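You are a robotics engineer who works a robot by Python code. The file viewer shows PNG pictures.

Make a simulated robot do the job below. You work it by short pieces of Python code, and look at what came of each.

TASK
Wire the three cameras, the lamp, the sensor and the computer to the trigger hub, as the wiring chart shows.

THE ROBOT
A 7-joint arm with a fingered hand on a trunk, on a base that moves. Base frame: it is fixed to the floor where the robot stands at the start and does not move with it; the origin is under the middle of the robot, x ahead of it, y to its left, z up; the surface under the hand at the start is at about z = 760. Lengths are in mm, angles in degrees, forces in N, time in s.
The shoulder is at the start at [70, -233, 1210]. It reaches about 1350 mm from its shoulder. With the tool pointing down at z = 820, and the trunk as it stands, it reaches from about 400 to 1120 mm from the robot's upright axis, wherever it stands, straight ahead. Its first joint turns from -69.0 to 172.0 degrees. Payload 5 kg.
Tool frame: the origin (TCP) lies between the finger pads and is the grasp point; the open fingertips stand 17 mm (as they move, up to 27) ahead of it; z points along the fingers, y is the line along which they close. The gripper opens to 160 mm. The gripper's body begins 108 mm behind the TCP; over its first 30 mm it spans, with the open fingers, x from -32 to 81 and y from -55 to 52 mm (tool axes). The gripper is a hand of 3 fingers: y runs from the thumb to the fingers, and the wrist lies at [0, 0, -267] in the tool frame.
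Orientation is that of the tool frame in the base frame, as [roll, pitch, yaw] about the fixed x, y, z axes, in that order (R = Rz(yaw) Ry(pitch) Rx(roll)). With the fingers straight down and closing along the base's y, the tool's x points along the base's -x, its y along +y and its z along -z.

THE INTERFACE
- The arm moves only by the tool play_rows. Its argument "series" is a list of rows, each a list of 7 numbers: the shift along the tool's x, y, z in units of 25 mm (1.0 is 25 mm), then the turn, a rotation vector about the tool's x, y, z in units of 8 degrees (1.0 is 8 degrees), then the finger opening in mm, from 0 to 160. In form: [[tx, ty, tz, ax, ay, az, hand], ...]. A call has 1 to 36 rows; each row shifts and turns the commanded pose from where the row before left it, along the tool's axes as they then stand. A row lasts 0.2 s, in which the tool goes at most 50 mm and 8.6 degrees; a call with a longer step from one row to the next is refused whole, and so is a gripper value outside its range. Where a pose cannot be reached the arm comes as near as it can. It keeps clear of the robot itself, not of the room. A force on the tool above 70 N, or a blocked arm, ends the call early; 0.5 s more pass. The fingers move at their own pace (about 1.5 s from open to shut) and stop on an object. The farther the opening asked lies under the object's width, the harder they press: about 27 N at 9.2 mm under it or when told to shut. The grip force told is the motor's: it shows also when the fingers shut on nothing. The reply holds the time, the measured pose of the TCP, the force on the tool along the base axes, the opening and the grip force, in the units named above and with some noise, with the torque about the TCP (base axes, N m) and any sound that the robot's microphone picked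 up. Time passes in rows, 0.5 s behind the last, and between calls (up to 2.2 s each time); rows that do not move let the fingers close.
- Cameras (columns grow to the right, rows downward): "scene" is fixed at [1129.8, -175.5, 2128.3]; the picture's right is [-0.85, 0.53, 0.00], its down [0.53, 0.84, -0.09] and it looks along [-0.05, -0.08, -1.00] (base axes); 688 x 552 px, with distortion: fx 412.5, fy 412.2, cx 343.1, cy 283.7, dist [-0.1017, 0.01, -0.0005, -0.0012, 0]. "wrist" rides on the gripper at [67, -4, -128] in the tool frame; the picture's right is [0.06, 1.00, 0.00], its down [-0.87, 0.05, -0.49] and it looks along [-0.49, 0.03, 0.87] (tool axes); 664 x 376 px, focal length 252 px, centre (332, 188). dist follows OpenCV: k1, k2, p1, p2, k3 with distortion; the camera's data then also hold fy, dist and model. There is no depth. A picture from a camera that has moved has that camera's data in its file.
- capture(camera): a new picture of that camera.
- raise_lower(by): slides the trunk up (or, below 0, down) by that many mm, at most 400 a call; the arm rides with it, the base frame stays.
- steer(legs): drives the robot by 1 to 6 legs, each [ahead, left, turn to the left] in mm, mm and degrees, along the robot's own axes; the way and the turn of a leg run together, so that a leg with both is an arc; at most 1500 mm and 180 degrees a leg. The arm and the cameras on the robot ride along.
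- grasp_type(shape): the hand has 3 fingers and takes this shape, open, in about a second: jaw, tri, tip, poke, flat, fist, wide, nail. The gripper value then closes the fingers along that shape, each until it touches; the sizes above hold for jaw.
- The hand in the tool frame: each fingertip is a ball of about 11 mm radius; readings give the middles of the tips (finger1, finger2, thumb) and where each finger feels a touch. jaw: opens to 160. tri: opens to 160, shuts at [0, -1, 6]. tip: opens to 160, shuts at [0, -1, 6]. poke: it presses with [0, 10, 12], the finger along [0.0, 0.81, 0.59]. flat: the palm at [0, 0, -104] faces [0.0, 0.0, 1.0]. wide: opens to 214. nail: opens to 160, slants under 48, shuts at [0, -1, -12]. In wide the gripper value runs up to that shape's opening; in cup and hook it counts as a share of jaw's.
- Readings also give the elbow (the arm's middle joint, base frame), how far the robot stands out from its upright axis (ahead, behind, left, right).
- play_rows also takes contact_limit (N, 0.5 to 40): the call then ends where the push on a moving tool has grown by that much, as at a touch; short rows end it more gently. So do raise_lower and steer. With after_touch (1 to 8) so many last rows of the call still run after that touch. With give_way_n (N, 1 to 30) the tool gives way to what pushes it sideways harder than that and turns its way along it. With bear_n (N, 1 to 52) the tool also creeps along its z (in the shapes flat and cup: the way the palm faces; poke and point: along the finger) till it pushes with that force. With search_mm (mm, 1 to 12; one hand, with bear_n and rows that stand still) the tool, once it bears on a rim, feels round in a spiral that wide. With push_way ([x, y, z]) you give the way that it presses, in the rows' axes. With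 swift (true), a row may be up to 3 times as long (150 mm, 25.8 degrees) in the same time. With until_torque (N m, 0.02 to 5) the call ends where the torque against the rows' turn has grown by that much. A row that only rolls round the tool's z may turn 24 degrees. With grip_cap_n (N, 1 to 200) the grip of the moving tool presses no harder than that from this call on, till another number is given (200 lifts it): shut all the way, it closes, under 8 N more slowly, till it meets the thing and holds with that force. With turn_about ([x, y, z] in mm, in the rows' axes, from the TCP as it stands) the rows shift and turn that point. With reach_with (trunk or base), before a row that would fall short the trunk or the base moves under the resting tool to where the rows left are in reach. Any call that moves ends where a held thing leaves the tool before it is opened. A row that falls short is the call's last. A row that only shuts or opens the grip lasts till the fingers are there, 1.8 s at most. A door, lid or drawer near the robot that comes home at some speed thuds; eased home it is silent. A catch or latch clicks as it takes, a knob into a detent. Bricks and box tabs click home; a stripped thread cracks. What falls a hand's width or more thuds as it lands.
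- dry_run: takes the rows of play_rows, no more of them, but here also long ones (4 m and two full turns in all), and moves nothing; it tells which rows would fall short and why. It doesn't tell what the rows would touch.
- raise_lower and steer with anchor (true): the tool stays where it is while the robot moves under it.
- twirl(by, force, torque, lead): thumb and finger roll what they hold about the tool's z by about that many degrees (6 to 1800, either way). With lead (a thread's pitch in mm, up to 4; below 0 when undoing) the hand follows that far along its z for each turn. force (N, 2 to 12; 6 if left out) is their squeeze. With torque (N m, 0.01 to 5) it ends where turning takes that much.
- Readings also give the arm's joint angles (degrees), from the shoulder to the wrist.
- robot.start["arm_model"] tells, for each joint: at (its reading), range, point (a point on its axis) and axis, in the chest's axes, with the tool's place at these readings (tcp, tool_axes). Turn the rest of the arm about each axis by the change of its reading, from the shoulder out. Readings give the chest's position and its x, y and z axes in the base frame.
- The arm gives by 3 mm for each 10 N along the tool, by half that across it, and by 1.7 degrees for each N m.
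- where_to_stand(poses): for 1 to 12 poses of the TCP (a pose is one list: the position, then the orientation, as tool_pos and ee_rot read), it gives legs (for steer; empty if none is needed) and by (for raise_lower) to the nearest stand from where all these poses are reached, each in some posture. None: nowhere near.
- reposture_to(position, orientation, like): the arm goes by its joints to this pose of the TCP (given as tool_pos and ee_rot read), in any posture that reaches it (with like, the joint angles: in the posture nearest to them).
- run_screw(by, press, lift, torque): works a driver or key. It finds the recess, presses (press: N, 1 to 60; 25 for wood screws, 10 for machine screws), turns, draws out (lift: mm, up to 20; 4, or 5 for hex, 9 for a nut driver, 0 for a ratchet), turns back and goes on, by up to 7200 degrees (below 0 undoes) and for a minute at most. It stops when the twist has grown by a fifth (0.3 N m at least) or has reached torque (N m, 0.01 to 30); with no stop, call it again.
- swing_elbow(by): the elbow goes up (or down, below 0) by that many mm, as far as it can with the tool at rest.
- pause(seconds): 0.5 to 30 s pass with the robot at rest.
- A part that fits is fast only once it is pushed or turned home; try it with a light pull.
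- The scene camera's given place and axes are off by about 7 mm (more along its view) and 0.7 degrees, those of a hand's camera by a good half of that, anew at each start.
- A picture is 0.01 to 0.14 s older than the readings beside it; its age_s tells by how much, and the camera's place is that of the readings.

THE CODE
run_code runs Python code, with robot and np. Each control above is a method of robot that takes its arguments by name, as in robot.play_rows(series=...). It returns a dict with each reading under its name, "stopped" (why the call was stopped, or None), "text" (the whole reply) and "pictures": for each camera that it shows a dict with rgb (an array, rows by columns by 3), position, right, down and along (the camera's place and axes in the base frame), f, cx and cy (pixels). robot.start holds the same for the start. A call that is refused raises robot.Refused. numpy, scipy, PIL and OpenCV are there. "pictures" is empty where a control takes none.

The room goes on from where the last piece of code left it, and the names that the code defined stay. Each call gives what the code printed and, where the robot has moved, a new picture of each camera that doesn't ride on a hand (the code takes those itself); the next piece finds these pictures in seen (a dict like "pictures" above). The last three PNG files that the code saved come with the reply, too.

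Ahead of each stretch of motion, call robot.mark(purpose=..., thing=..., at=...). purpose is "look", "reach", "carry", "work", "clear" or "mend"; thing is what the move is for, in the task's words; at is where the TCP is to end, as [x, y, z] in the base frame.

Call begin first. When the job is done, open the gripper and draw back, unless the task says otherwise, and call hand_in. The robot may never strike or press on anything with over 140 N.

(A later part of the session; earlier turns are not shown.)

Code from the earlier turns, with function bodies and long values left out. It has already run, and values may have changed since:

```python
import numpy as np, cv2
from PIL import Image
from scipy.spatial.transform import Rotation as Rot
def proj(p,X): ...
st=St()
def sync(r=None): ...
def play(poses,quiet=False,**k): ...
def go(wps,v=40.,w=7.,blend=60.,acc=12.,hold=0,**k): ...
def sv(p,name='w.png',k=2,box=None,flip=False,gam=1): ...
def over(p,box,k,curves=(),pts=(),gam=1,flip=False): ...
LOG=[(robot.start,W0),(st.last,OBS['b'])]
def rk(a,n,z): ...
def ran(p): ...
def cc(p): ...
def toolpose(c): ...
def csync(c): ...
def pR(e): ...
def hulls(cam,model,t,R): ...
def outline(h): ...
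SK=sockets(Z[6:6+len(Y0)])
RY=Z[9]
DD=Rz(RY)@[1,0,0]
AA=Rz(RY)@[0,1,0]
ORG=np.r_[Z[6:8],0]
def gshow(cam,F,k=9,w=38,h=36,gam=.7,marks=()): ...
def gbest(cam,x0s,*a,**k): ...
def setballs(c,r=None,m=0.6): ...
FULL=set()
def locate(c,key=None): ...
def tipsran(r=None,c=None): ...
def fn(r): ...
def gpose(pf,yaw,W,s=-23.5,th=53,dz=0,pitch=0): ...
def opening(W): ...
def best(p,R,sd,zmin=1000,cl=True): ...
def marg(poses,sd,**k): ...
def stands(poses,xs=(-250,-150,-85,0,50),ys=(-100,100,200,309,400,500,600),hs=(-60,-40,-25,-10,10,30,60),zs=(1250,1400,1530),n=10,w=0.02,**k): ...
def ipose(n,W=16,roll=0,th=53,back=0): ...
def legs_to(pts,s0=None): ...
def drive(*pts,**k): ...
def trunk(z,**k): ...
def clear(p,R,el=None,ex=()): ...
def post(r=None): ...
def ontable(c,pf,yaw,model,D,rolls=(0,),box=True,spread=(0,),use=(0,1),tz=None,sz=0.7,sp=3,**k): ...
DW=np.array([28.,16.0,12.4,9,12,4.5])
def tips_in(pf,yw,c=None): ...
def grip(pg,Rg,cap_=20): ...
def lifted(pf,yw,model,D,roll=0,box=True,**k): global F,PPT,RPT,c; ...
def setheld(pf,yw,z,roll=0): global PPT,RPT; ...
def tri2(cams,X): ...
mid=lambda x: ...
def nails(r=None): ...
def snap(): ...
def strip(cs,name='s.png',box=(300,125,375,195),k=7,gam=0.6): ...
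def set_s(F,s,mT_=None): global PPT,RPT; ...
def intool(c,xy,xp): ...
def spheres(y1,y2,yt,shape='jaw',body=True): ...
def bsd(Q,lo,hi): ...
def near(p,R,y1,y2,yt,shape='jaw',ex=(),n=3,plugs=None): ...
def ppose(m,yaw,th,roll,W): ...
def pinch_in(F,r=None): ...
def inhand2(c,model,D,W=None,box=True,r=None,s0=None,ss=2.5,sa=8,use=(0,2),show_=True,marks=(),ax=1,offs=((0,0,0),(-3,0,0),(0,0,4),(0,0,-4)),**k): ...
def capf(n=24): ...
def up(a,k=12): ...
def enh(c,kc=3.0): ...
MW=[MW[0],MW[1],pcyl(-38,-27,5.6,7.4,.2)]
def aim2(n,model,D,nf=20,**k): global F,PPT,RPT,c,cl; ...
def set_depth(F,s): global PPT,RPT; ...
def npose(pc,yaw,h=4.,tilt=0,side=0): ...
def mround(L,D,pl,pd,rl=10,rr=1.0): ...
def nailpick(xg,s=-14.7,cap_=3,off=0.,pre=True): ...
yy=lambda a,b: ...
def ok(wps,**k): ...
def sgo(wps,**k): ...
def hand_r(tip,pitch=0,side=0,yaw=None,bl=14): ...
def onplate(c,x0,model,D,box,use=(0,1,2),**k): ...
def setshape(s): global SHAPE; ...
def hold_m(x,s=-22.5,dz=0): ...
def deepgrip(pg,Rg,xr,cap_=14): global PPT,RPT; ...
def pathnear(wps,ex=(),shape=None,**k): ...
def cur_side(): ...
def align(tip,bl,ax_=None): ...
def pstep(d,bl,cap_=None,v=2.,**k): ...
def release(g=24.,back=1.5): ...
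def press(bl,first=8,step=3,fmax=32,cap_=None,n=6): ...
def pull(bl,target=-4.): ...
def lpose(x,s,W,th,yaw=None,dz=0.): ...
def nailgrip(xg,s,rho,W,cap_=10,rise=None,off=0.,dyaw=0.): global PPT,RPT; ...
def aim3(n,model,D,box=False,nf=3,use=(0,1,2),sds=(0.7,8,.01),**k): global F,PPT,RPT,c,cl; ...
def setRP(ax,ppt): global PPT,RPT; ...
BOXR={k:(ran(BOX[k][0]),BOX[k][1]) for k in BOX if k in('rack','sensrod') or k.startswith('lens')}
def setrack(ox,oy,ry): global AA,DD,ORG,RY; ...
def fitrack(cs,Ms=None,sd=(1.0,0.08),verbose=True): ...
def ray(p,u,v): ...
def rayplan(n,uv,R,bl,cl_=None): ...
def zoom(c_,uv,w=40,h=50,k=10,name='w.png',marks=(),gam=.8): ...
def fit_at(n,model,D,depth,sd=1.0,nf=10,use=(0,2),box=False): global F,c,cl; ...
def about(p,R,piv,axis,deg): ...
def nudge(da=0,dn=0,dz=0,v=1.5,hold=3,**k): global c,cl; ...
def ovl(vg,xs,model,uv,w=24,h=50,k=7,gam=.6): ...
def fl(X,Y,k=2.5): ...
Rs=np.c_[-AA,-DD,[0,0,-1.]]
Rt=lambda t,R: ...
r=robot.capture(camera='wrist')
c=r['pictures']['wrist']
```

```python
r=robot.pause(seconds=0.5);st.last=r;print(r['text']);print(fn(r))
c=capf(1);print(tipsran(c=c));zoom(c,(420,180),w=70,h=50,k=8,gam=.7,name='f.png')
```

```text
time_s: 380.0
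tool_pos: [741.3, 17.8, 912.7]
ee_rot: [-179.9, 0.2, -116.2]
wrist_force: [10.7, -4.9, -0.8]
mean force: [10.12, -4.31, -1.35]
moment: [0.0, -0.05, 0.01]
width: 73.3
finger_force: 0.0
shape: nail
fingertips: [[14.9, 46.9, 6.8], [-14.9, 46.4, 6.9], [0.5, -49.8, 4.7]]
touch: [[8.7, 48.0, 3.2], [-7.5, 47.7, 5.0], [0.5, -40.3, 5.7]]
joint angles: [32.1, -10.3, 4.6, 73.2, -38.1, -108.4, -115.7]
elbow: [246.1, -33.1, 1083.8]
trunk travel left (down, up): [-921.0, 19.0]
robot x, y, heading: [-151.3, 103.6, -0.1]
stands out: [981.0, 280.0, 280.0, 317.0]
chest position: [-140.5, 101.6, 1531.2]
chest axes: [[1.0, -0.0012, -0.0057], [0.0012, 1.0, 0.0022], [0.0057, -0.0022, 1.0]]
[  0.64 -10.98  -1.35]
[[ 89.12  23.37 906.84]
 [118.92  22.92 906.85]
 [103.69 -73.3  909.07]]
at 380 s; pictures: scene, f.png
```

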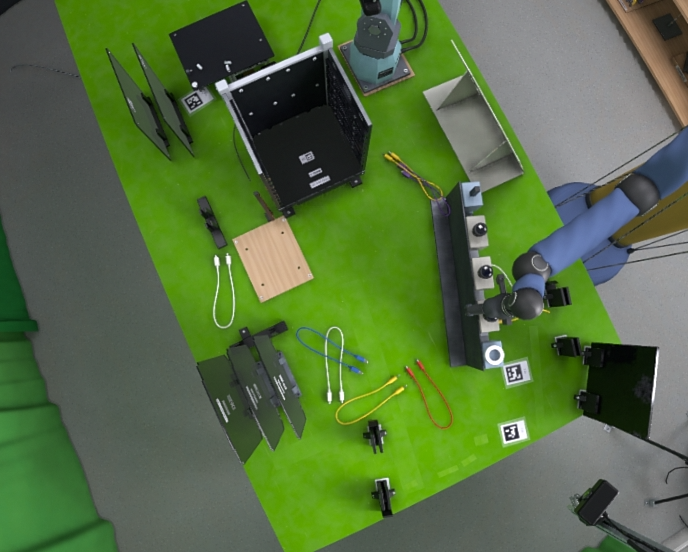

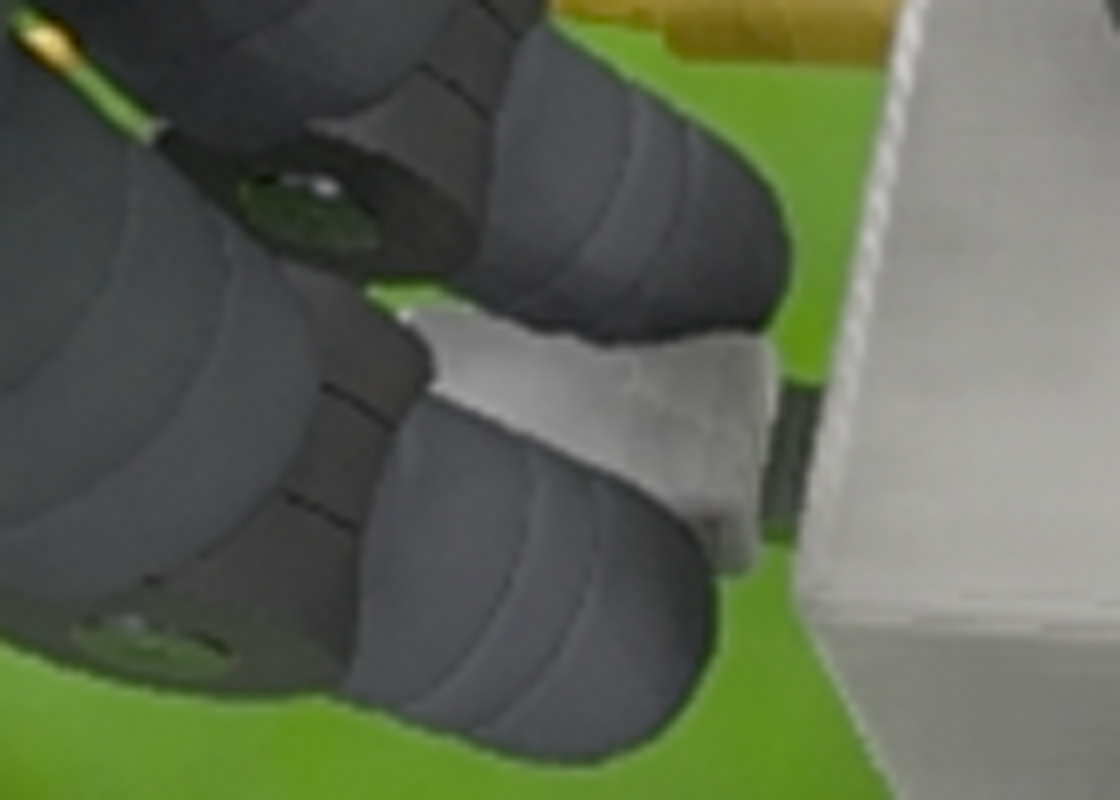

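```python
cA=LOG[-1][1];c=capf(8);LOG.append((st.last,c))
def ov2(c_,x,model,uv=(410,180),w=55,h=36,k=8,extra=()):
    vg=cc(c_);box=(uv[0]-w,uv[1]-h,uv[0]+w,uv[1]+h)
    ln=[outline(q) for q in hulls(vg,model,x[:3],pR(x[3:]))]+[proj(vg,e) for e in extra]
    return over(vg,box,k,ln,gam=.7)[::-1,::-1]
ex=[[rk(76.5,0,941.6),rk(170,0,941.6)],[rk(76.5,0,941.6),rk(76.5,-57,941.6)]]
im=np.hstack([ov2(cA,np.r_[rk(103,3,906.5),RY,-2,0],MW,extra=ex),ov2(c,np.r_[rk(103.8,10.5,906.5),RY,0,0],MW,extra=ex)])
Image.fromarray(im).save('f.png');print(ran(toolpose(cA)[0]),ran(toolpose(c)[0]),ran(st.p))
```

```text
[103.4  -18.61 912.12] [104.08 -23.5  913.73] [103.5 -19.5 912.5]
at 380 s; pictures: f.png
```

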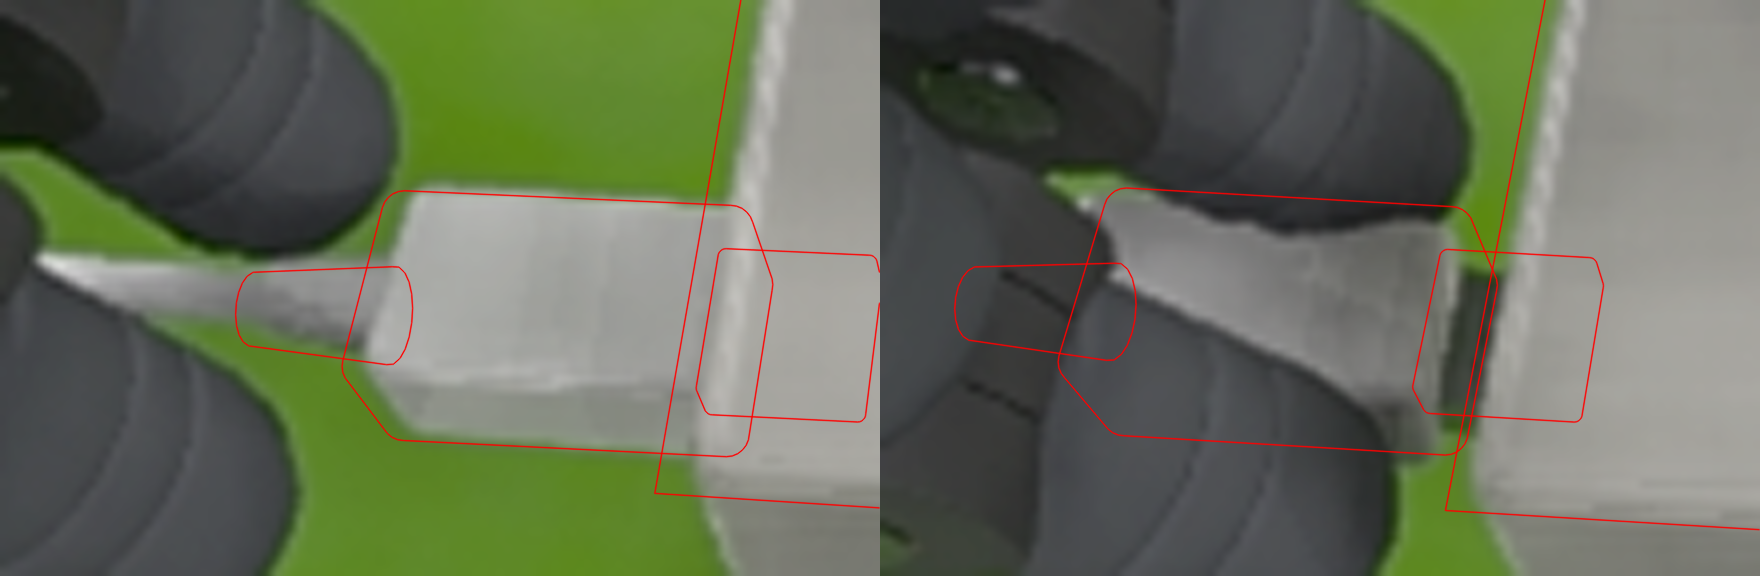

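```python
vg=cc(c);pT,RT=toolpose(c);setballs(c,m=0.)
mid_=pT+RT@np.array([0,46.6,6.8])
def pri(x):
    R=pR(x[3:]);m=R.T@(mid_-x[:3]);return [m[1]/0.2,(x[3]-RY)/2.,x[4]/15,x[5]/5]
x0s=[np.r_[rk(104,12.5,z_),RY,p_,0] for z_,p_ in((904,5),(903,10),(905,0),(903,0))]
for x0 in x0s:
    F=gbest(vg,[x0],MW,DW,pri,box=True,use=(0,1));x=F['x'];print('sc %.0f'%F['sc'],ran(x[:3]),x[3:]-[RY,0,0],F['sd'],pR(x[3:]).T@(mid_-x[:3]))
F=gbest(vg,x0s,MW,DW,pri,box=True,use=(0,1))
Image.fromarray(gshow(vg,F,k=10,w=45,h=30)).save('f.png')
```

```text
sc 27 [103.92  13.1  903.26] [-0.05 10.24 -0.16] [0.08 0.31 0.58 1.15 1.76 1.  ] [-10.49   0.09   1.8 ]
sc 26 [103.9   13.08 903.3 ] [-0.19 10.14  0.35] [0.08 0.31 0.59 1.14 1.74 1.04] [-10.49   0.1    1.78]
sc 26 [103.9   13.08 903.29] [-0.17 10.13  0.39] [0.08 0.31 0.59 1.15 1.74 1.04] [-10.49   0.1    1.78]
sc 27 [103.95  13.06 903.2 ] [ 0.18  9.87 -0.29] [0.08 0.31 0.59 1.17 1.79 0.96] [-10.53   0.09   1.92]
at 380 s; pictures: f.png
```

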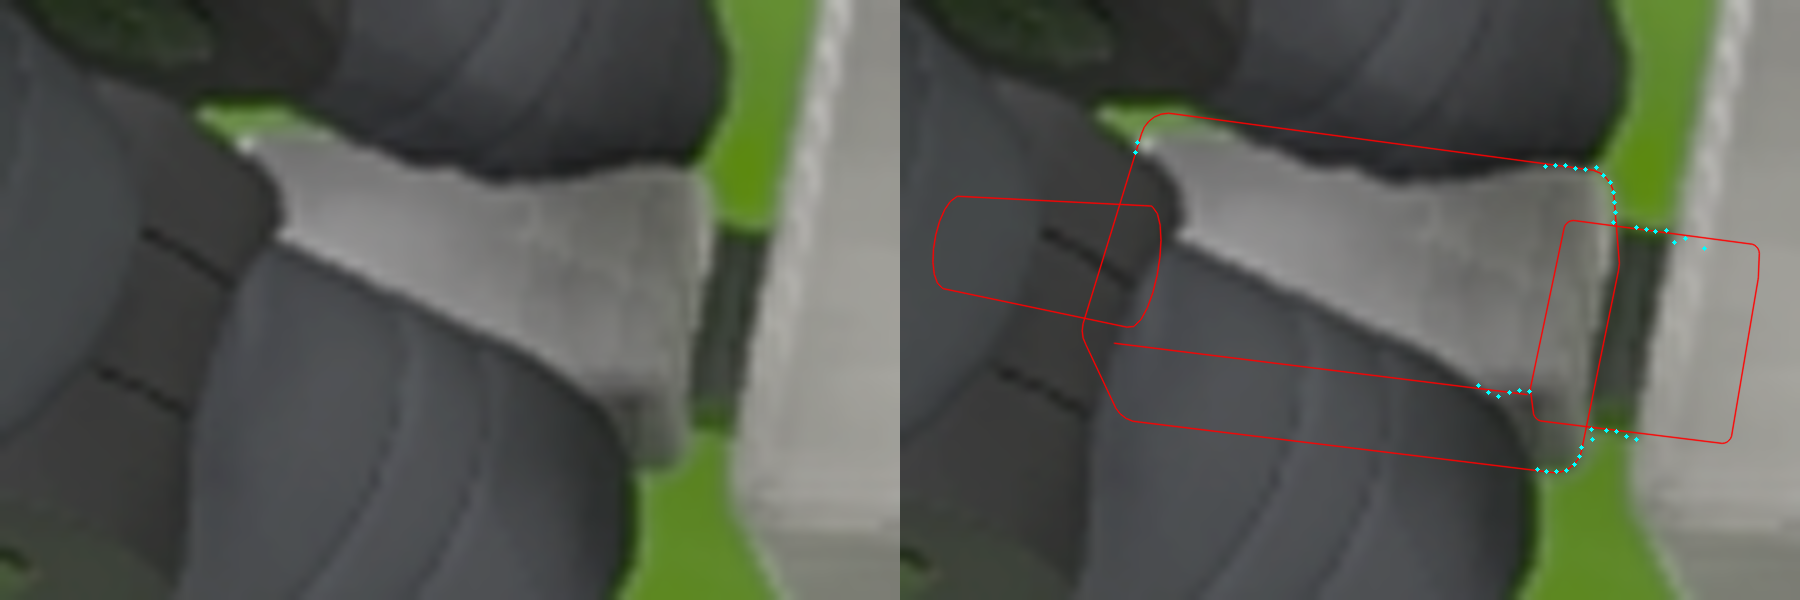

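```python
x=F['x'].copy();x[3:]=[RY,5,0]
RPT,PPT=RT.T@pR(x[3:]),RT.T@(x[:3]-pT)
S_=SK['A_DATA'].copy()
p0=st.p+DD*4.0
tip=p0+st.R@(PPT+RPT[:,0]*9)
p1,R1=about(p0,st.R,tip,AA,-5);p1=p1+[0,0,3.5]
robot.mark(purpose='mend',thing='white plug back into CAM A DATA',at=[float(v) for v in p1+DD*12])
r=go([(p0+DD*0.5,None,None),(p1,R1,None)],v=2.5,w=2,acc=2.5,blend=2,hold=2,quiet=True);print(fn(r),r['fingertips'],r.get('touch'),r['finger_force'],r['width'],r.get('heard'))
c=capf(4);LOG.append((st.last,c));pT,RT=toolpose(c);x=np.r_[pT+RT@PPT,Rot.from_matrix(RT@RPT).as_euler('ZYX',degrees=True)];print(ran(x[:3]),x[3:],ran(pT),ran(st.p))
im=np.hstack([ov2(cA,np.r_[rk(103,3,906.5),RY,-2,0],MW,extra=ex),ov2(c,x,MW,extra=ex)]);Image.fromarray(im).save('f.png')
```

```text
[ -0.74 -11.7   -4.33] [[14.3, 46.7, 5.7], [-15.4, 47.5, 5.7], [0.0, -47.4, 4.7]] [[7.8, 47.8, 3.2], [-8.3, 48.0, 4.9], [-0.5, -37.8, 4.2]] 0.1 71.8 None
[102.05   9.72 902.81] [-26.36   0.25  -0.06] [102.23 -25.84 916.34] [103.5  -22.41 918.36]
at 382 s; pictures: scene, f.png
```

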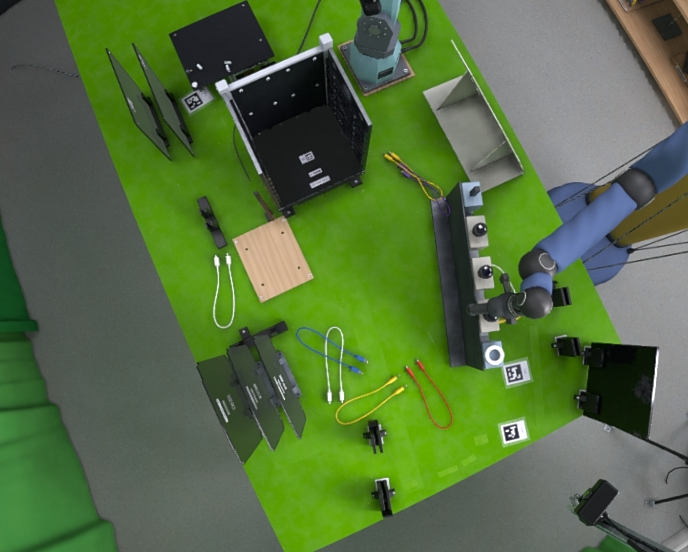

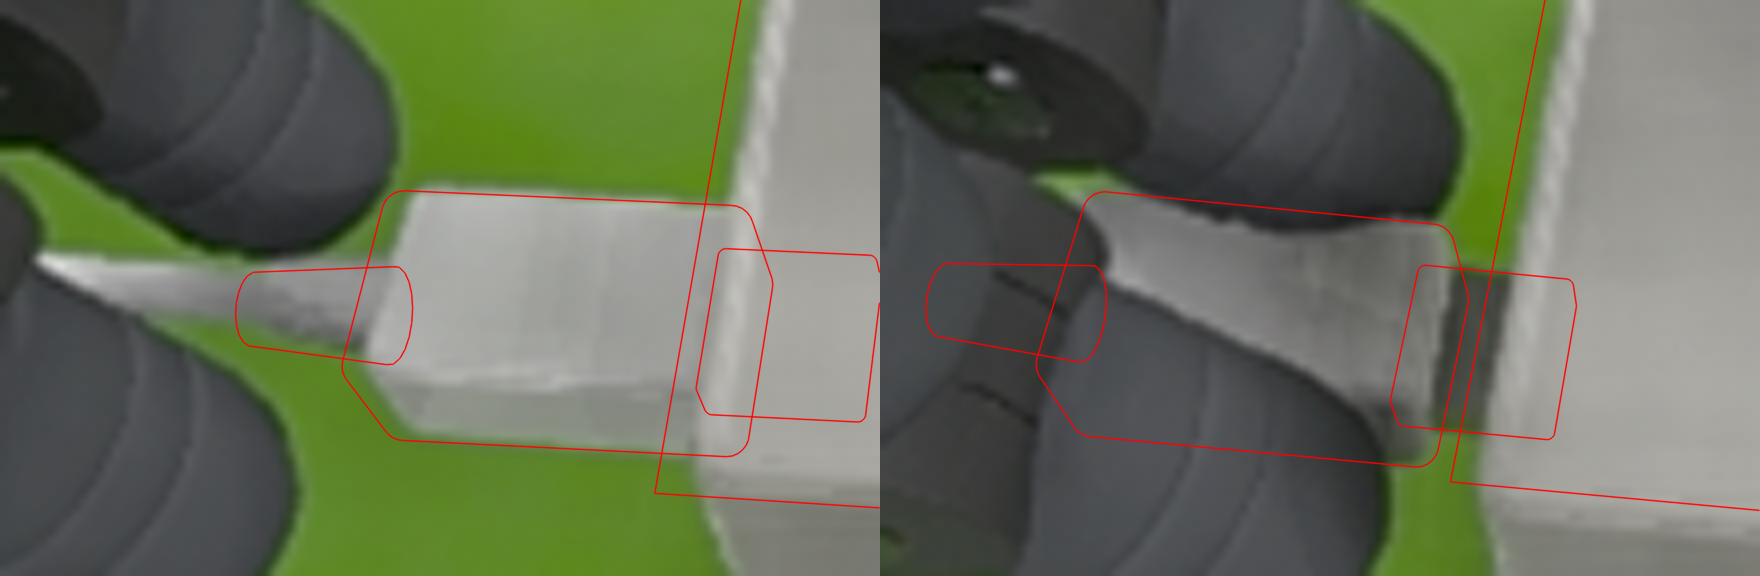

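```python
p1=st.p+DD*3.0+[0,0,1.0]
r=play([(st.p+DD*1.5,st.R,77.),(p1,st.R,77.),(p1,st.R,77.),(p1,st.R,77.)],quiet=True);print(fn(r),r['fingertips'],r.get('touch'),r['finger_force'],r['width'],r.get('heard'))
c=capf(4);LOG.append((st.last,c));pT,RT=toolpose(c);t_=np.array(r['fingertips']);x=np.r_[pT+RT@(PPT+[0,t_[:2,1].mean()-46.6,0]),Rot.from_matrix(RT@RPT).as_euler('ZYX',degrees=True)];print(ran(x[:3]),x[3:],ran(pT),ran(st.p))
im=np.hstack([ov2(cA,np.r_[rk(103,3,906.5),RY,-2,0],MW,extra=ex),ov2(c,x,MW,extra=ex)]);Image.fromarray(im).save('f.png')
```

```text
[-0.09 -4.4  -2.06] [[14.7, 49.6, 6.4], [-15.2, 49.3, 5.6], [-0.1, -46.8, 4.8]] [[7.8, 52.3, 3.7], [-8.8, 50.1, 4.4], [0.3, -36.9, 3.3]] 0.0 75.7 None
[103.73  10.95 905.27] [-26.27   0.06   0.03] [103.97 -27.4  919.17] [103.5  -25.41 919.36]
at 383 s; pictures: scene, f.png
```

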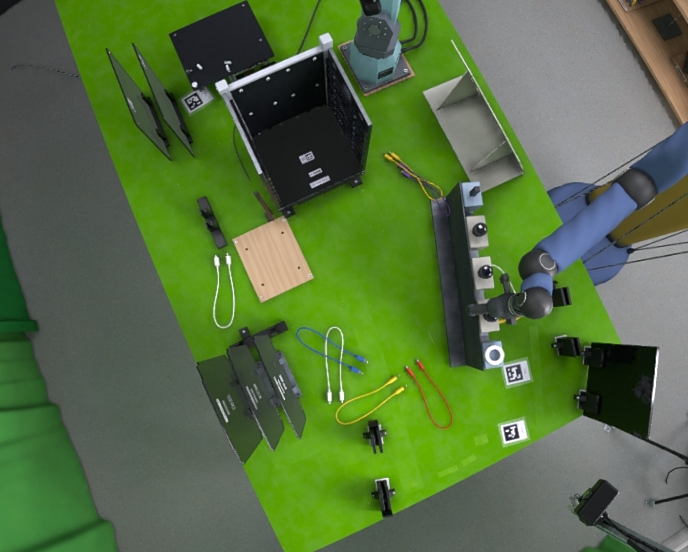

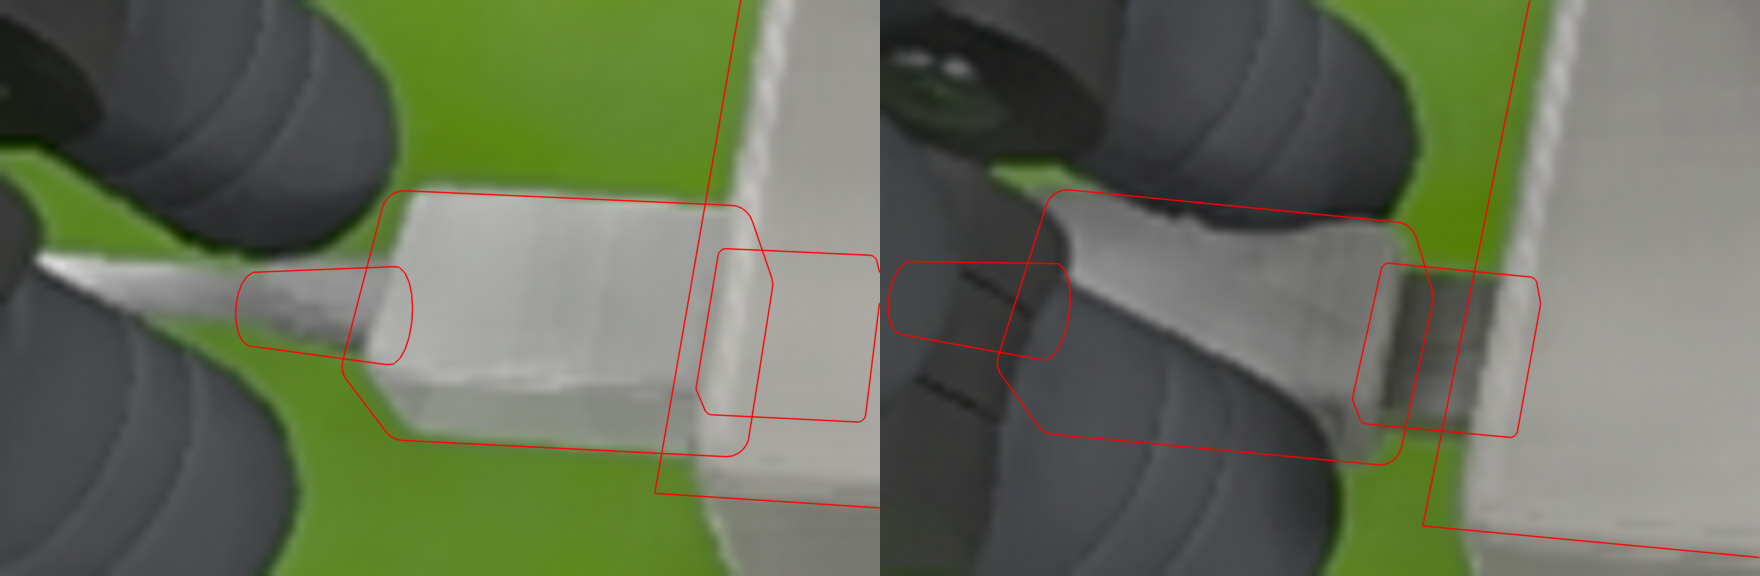

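```python
r=go([(st.p+DD*4+[0,0,.5],None,None)],v=2,acc=2,hold=2,quiet=True);print(fn(r),r['fingertips'],r.get('touch'),ran(r['tool_pos']))
r=go([(st.p+DD*8.5,None,None)],v=1,acc=1,hold=2,contact_limit=4.,quiet=True);print(fn(r),r['fingertips'],r.get('touch'),r['finger_force'],r['width'],r.get('heard'))
c=capf(4);LOG.append((st.last,c));pT,RT=toolpose(c);t_=np.array(r['fingertips']);x=np.r_[pT+RT@(PPT+[0,t_[:2,1].mean()-46.6,0]),Rot.from_matrix(RT@RPT).as_euler('ZYX',degrees=True)];print(ran(x[:3]),x[3:],ran(pT),ran(st.p))
im=np.hstack([ov2(cA,np.r_[rk(103,3,906.5),RY,-2,0],MW,extra=ex),ov2(c,x,MW,extra=ex)]);Image.fromarray(im).save('f.png')
```

```text
[-0.13  0.51 -0.41] [[14.9, 49.0, 5.8], [-14.8, 49.2, 5.9], [0.1, -50.3, 5.3]] [[7.9, 50.8, 3.8], [-8.1, 49.0, 4.6], None] [104.75 -29.51 919.7 ]
time_s: 385.9
tool_pos: [750.8, 14.9, 919.6]
ee_rot: [-175.0, 0.1, -115.9]
wrist_force: [-3.2, 2.1, 0.7]
moment: [0.05, 0.07, 0.0]
width: 78.5
finger_force: 0.0
shape: nail
fingertips: [[15.4, 49.7, 5.9], [-14.7, 50.8, 6.7], [-0.5, -50.8, 4.6]]
touch: [[8.3, 52.3, 4.4], [-7.6, 50.6, 5.3], -]
joint angles: [31.4, -8.1, 0.6, 75.1, -38.9, -105.4, -113.1]
elbow: [240.9, -50.3, 1077.0]
joints allow a turn about the tool's z of: [360.0, -80.0]
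trunk travel left (down, up): [-921.0, 19.0]
robot x, y, heading: [-151.4, 103.6, -0.1]
stands out: [985.0, 280.0, 280.0, 314.0]
chest position: [-143.8, 101.4, 1531.1]
chest axes: [[1.0, -0.0011, -0.0041], [0.0011, 1.0, 0.0016], [0.0041, -0.0016, 1.0]]
stopped in row 6: the force on the tool changed by as much as was asked; the commanded pose now lies on the row's line, as far along as the tool got
[0.46 3.8  0.7 ] [[15.4, 49.7, 5.9], [-14.7, 50.8, 6.7], [-0.5, -50.8, 4.6]] [[8.3, 52.3, 4.4], [-7.6, 50.6, 5.3], None] 0.0 78.5 None
[104.74   8.2  905.52] [-26.1    0.12  -0.08] [105.12 -30.97 919.43] [104.53 -31.3  919.6 ]
at 386 s; pictures: scene, f.png
```

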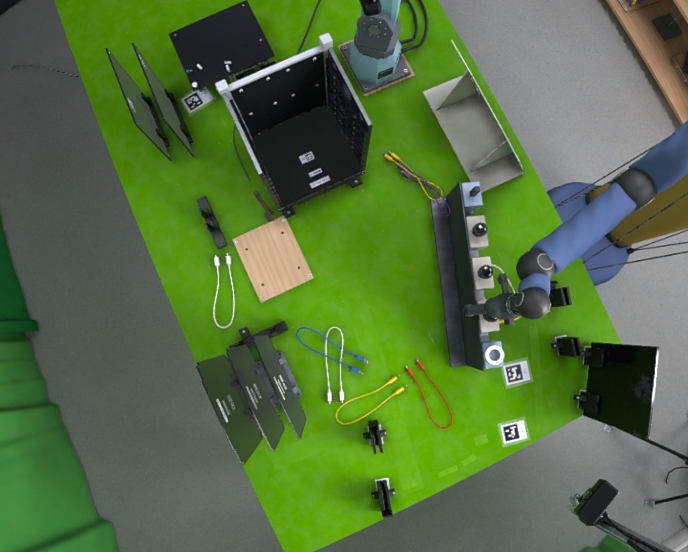

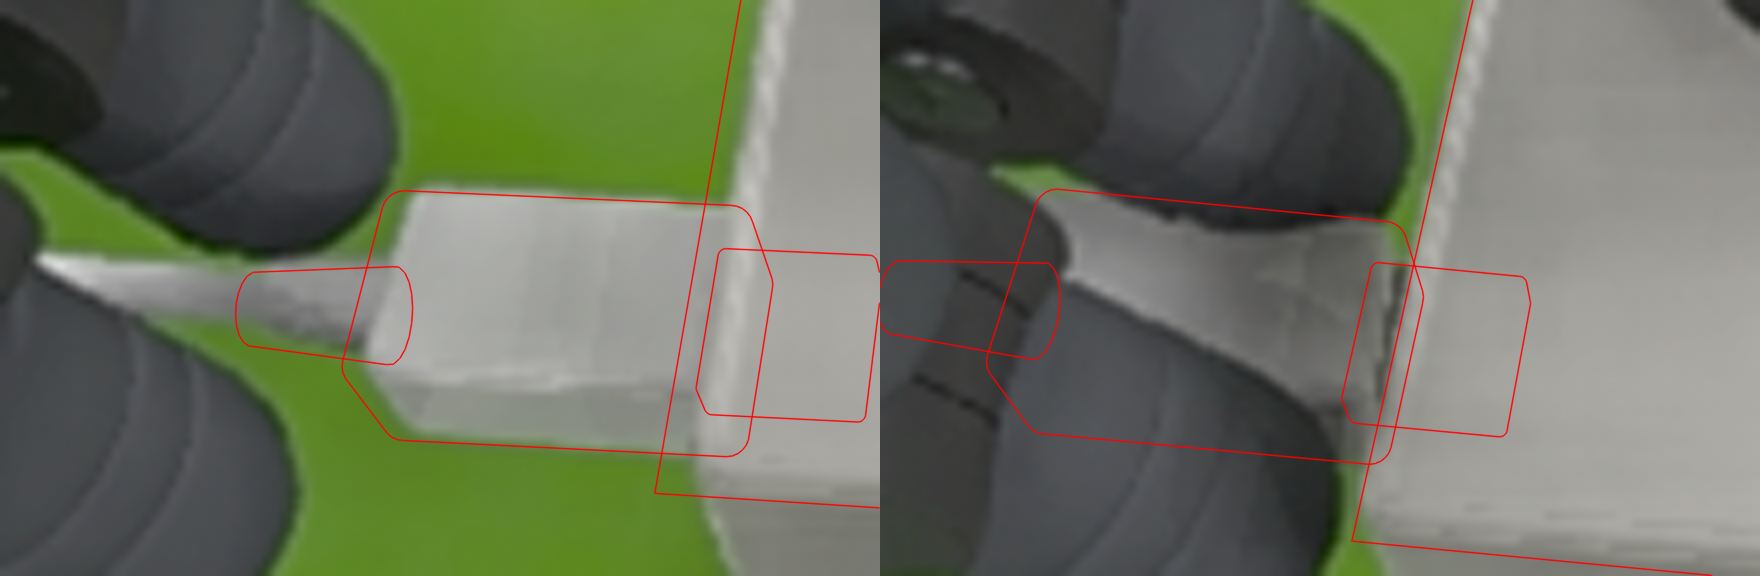

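```python
def search(bear=10,mm=3,way=None,n=4,**k):
    way=DD if way is None else way
    r=robot.play_rows(series=[[0,0,0,0,0,0,float(st.g)]]*n,bear_n=bear,search_mm=mm,push_way=[float(v) for v in st.R.T@way],**k);st.last=r;sync(r);print(r['text']);return r
robot.mark(purpose='work',thing='white plug into CAM A DATA',at=[float(v) for v in st.p+DD*9])
r=search(12,3);print(fn(r),ran(r['tool_pos']))
c=capf(3);LOG.append((st.last,c));pT,RT=toolpose(c);t_=np.array(r['fingertips']);x=np.r_[pT+RT@(PPT+[0,t_[:2,1].mean()-46.6,0]),Rot.from_matrix(RT@RPT).as_euler('ZYX',degrees=True)];print(ran(x[:3]),x[3:],ran(pT),ran(st.p))
im=np.hstack([ov2(cA,np.r_[rk(103,3,906.5),RY,-2,0],MW,extra=ex),ov2(c,x,MW,extra=ex)]);Image.fromarray(im).save('f.png')
```

```text
time_s: 390.9
tool_pos: [757.9, 10.1, 920.2]
ee_rot: [176.2, 1.6, -115.9]
wrist_force: [-6.9, 3.5, 1.5]
mean force: [-5.09, 2.14, 0.27]
moment: [0.01, 0.07, 0.03]
width: 75.6
finger_force: 0.1
shape: nail
fingertips: [[15.1, 47.3, 5.4], [-13.4, 47.8, 5.9], [-0.5, -50.8, 4.6]]
touch: [[8.4, 47.7, 5.0], [-8.4, 48.6, 5.2], -]
joint angles: [35.4, -11.4, 9.8, 68.7, -38.2, -109.7, -118.7]
elbow: [271.7, -26.0, 1104.6]
joints allow a turn about the tool's z of: [360.0, -70.0]
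the tool went since the first touch: [6.2, -4.4, 0.6]
trunk travel left (down, up): [-921.0, 19.0]
robot x, y, heading: [-151.3, 103.6, -0.1]
stands out: [998.0, 280.0, 280.0, 317.0]
chest position: [-143.7, 101.8, 1531.1]
chest axes: [[1.0, -0.0011, -0.0042], [0.0011, 1.0, 0.0013], [0.0042, -0.0013, 1.0]]
stopped in row 4: it sank and bears again, or is held from two sides; the commanded pose is now the measured one
[-0.35  5.51  0.27] [103.39 -39.8  920.2 ]
[102.77  -1.95 912.32] [-25.73   8.87   1.33] [103.05 -40.08 920.3 ] [103.39 -39.8  920.2 ]
at 391 s; pictures: scene, f.png
```

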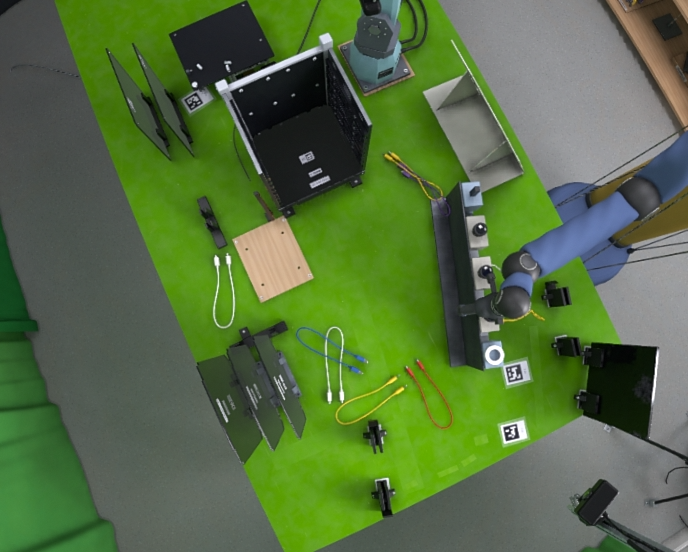

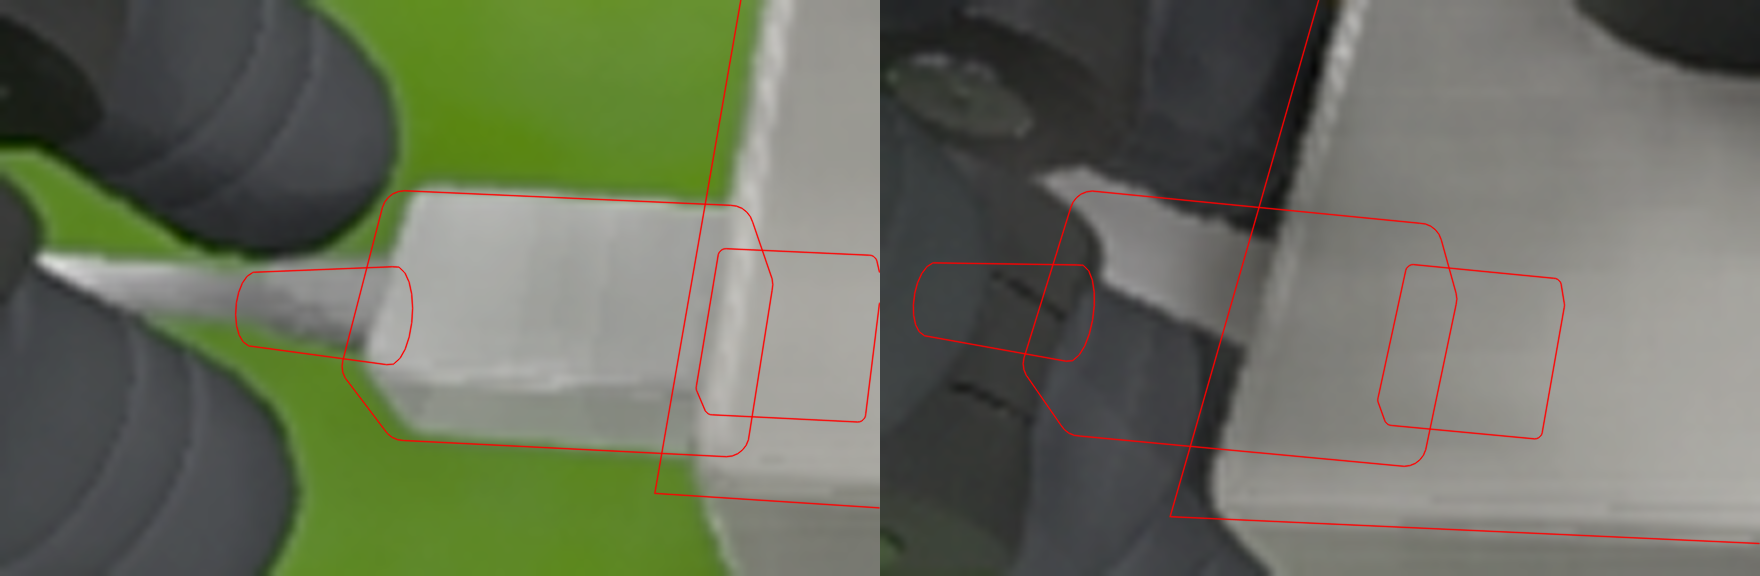

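```python
c=capf(8);sv(c,'w.png',2.5,flip=True,gam=.7);zoom(c,(445,180),w=60,h=40,k=10,gam=.55,name='f.png');print(tipsran(c=c));pT,RT=toolpose(c)
print([ran(pT+RT@np.array(t)) for t in st.last['touch'] if t])
```

```text
[[ 87.53   7.32 917.66]
 [116.03   8.14 917.96]
 [104.27 -90.45 912.34]]
[array([ 94.21,   7.76, 918.27]), array([111.  ,   8.85, 918.57])]
at 391 s; pictures: w.png, f.png
```

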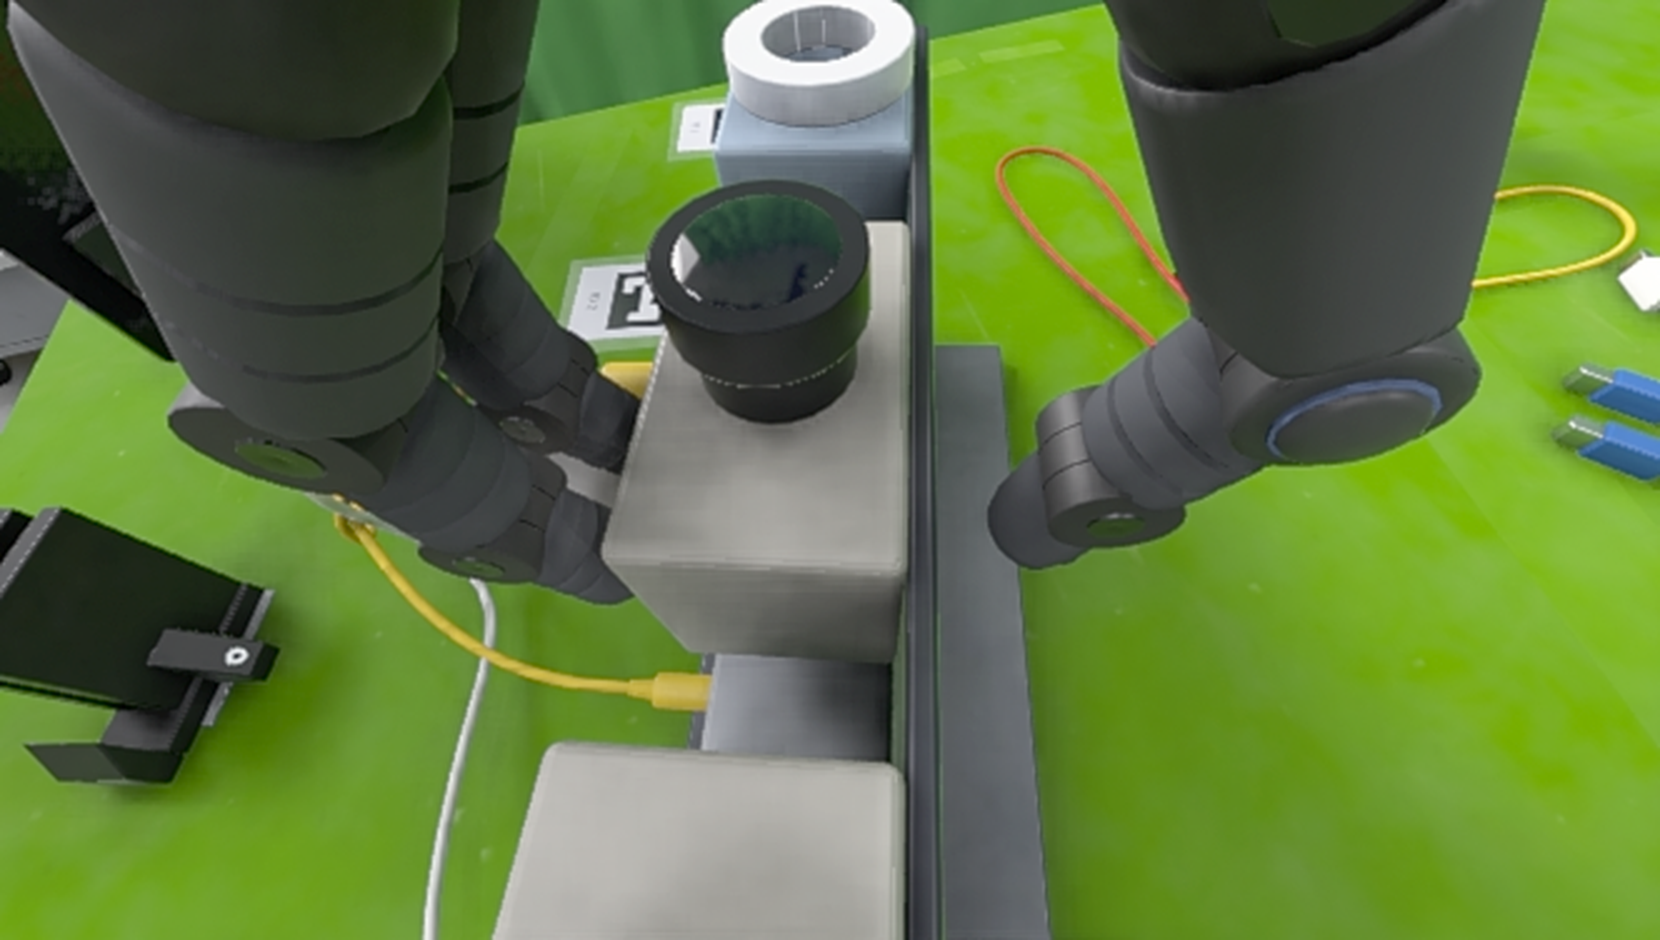

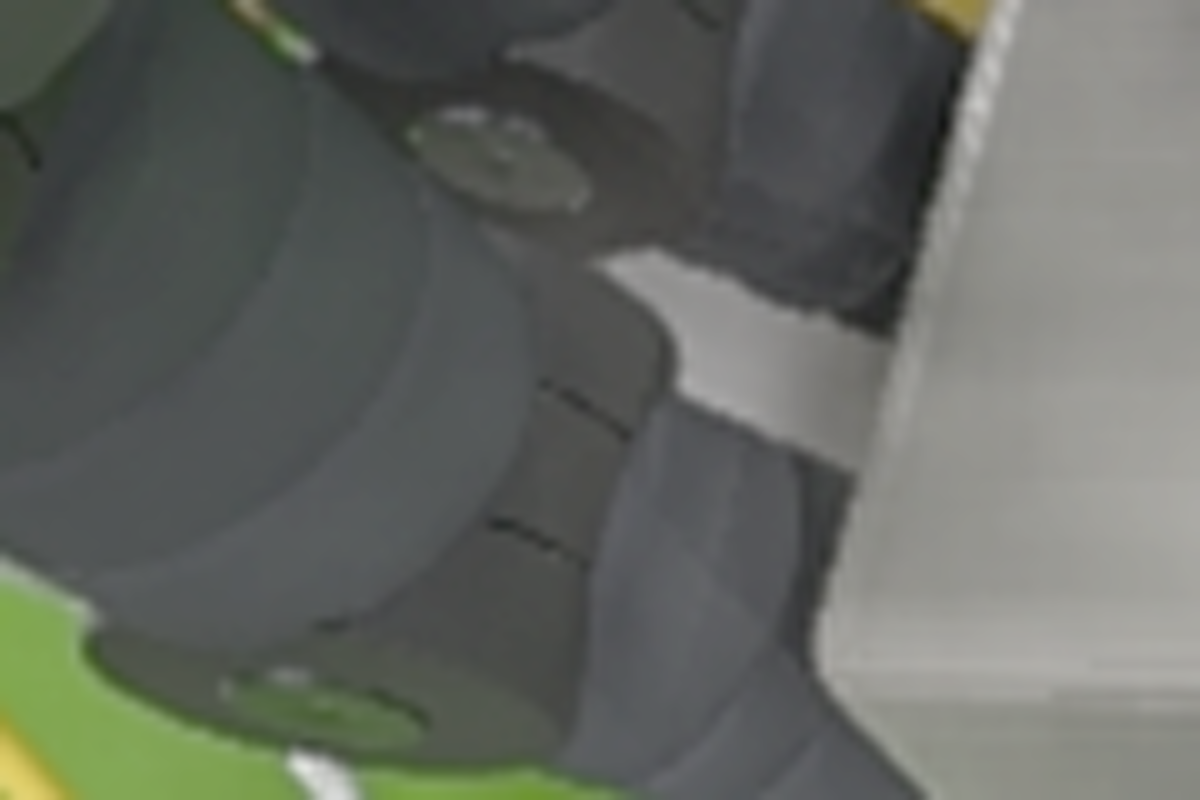

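```python
for k_ in ('lens-124','lens0','lens124'):
    q,h=BOXR[k_];BOXR[k_]=(np.array([q[0],q[1],958.]),np.array([20,20,20.]))
setrack(ORG[0],ORG[1],RY)
print(BOXR)
csync(c)
G_=124.
fpt=lambda g: np.array([0,g/2+10.5,6.])
R2=Rt(36,Rs);p2=rk(103,36,911)-R2@fpt(G_)
R1=Rt(10,Rs);p1=rk(103,32,915)-R1@fpt(G_)
wps=[(st.p,st.R,100.),(p1,R1,G_),(p2,R2,G_)]
FULL.discard('A_DATA')
print(pathnear(wps[1:],v=20,w=5,blend=10,g0=100.),ok(wps,v=20,w=5,blend=10))
print(near(p2,R2,72.5,72.5,-73,'jaw',n=5),near(p2+DD*26,R2,72.5,72.5,-73,'jaw',n=5))
```

```text
{'rack': (array([  1.72, -34.63, 847.  ]), array([ 32., 284.,  88.])), 'lens-124': (array([-122.3 ,  -31.15,  958.  ]), array([20., 20., 20.])), 'lens0': (array([  1.7 , -30.63, 958.  ]), array([20., 20., 20.])), 'lens124': (array([125.7 , -30.11, 958.  ]), array([20., 20., 20.])), 'lens240': (array([241.7 , -29.63, 950.  ]), array([19., 19., 16.])), 'sensrod': (array([-238.3 ,  -31.64,  960.  ]), array([ 8.,  8., 27.]))}
9 clear (32, 'lens124') | every row is in reach
[('A_TRIG', (12.0, 'f20.0')), ('tops', (13.6, 'f10.0')), ('lens124', (22.3, 'f22.5'))] True
[(13.0, 'A_TRIG', 'f20.0'), (25.2, 'lens124', 'th0.0'), (26.3, 'tops', 'f20.0'), (60.2, 'hub', 'f2nail'), (75.7, 'lens0', 'f10.0')] [(0.3, 'tops', 'f20.0'), (10.6, 'A_TRIG', 'f20.75'), (24.0, 'lens124', 'f20.0'), (52.1, 'hub', 'f10.0'), (64.8, 'lens0', 'f10.0')]
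at 391 s; pictures: scene
```

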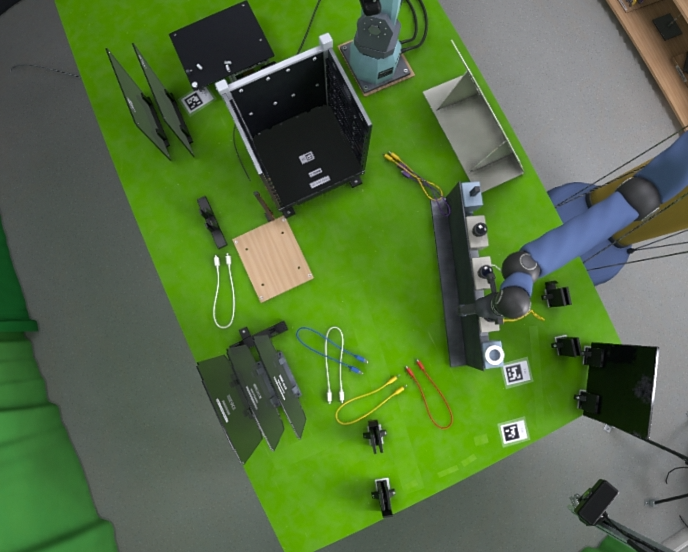

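```python
robot.mark(purpose='mend',thing='white plug: level it before CAM A DATA',at=[float(v) for v in p2])
r=play([(st.p-DD*2,st.R,96.)],quiet=True);print(fn(r),r['fingertips'],r.get('touch'))
r=go([(p1,R1,G_),(p2,R2,G_)],v=16,w=4,blend=10,acc=6,hold=2,quiet=True);print(fn(r),r['fingertips'],r.get('touch'),r['joint angles'])
c=capf(6);LOG.append((st.last,c));cl=locate(c);sv(c,'w.png',2.5,flip=True,gam=.8);zoom(c,(445,190),w=70,h=45,k=9,gam=.55,name='f.png');print(tipsran(c=cl))
```

```text
[-0.45  0.22  0.5 ] [[14.9, 55.7, 7.4], [-15.9, 57.1, 6.7], [-0.3, -60.3, 4.6]] [[8.1, 57.8, 4.4], [-7.1, 57.8, 4.5], None]
[ 0.2   0.14 -0.12] [[15.0, 73.5, 5.7], [-15.6, 71.5, 5.8], [0.0, -73.4, 4.9]] [[8.5, 72.8, 5.7], [-8.3, 72.9, 4.0], None] [32.2, 15.4, -40.3, 92.7, -33.2, -91.9, -84.5]
sockets ['POWER', 'A_DATA', 'B_TRIG', 'H_LAMP', 'H_T1', 'H_T3'] shift [-0.39  1.98 -0.21 -0.   -0.01  0.03] res 0.32346145265418613
[[ 89.61  35.02 911.18]
 [120.21  33.34 912.27]
 [104.61 -82.61 999.17]]
at 395 s; pictures: scene, w.png, f.png
```

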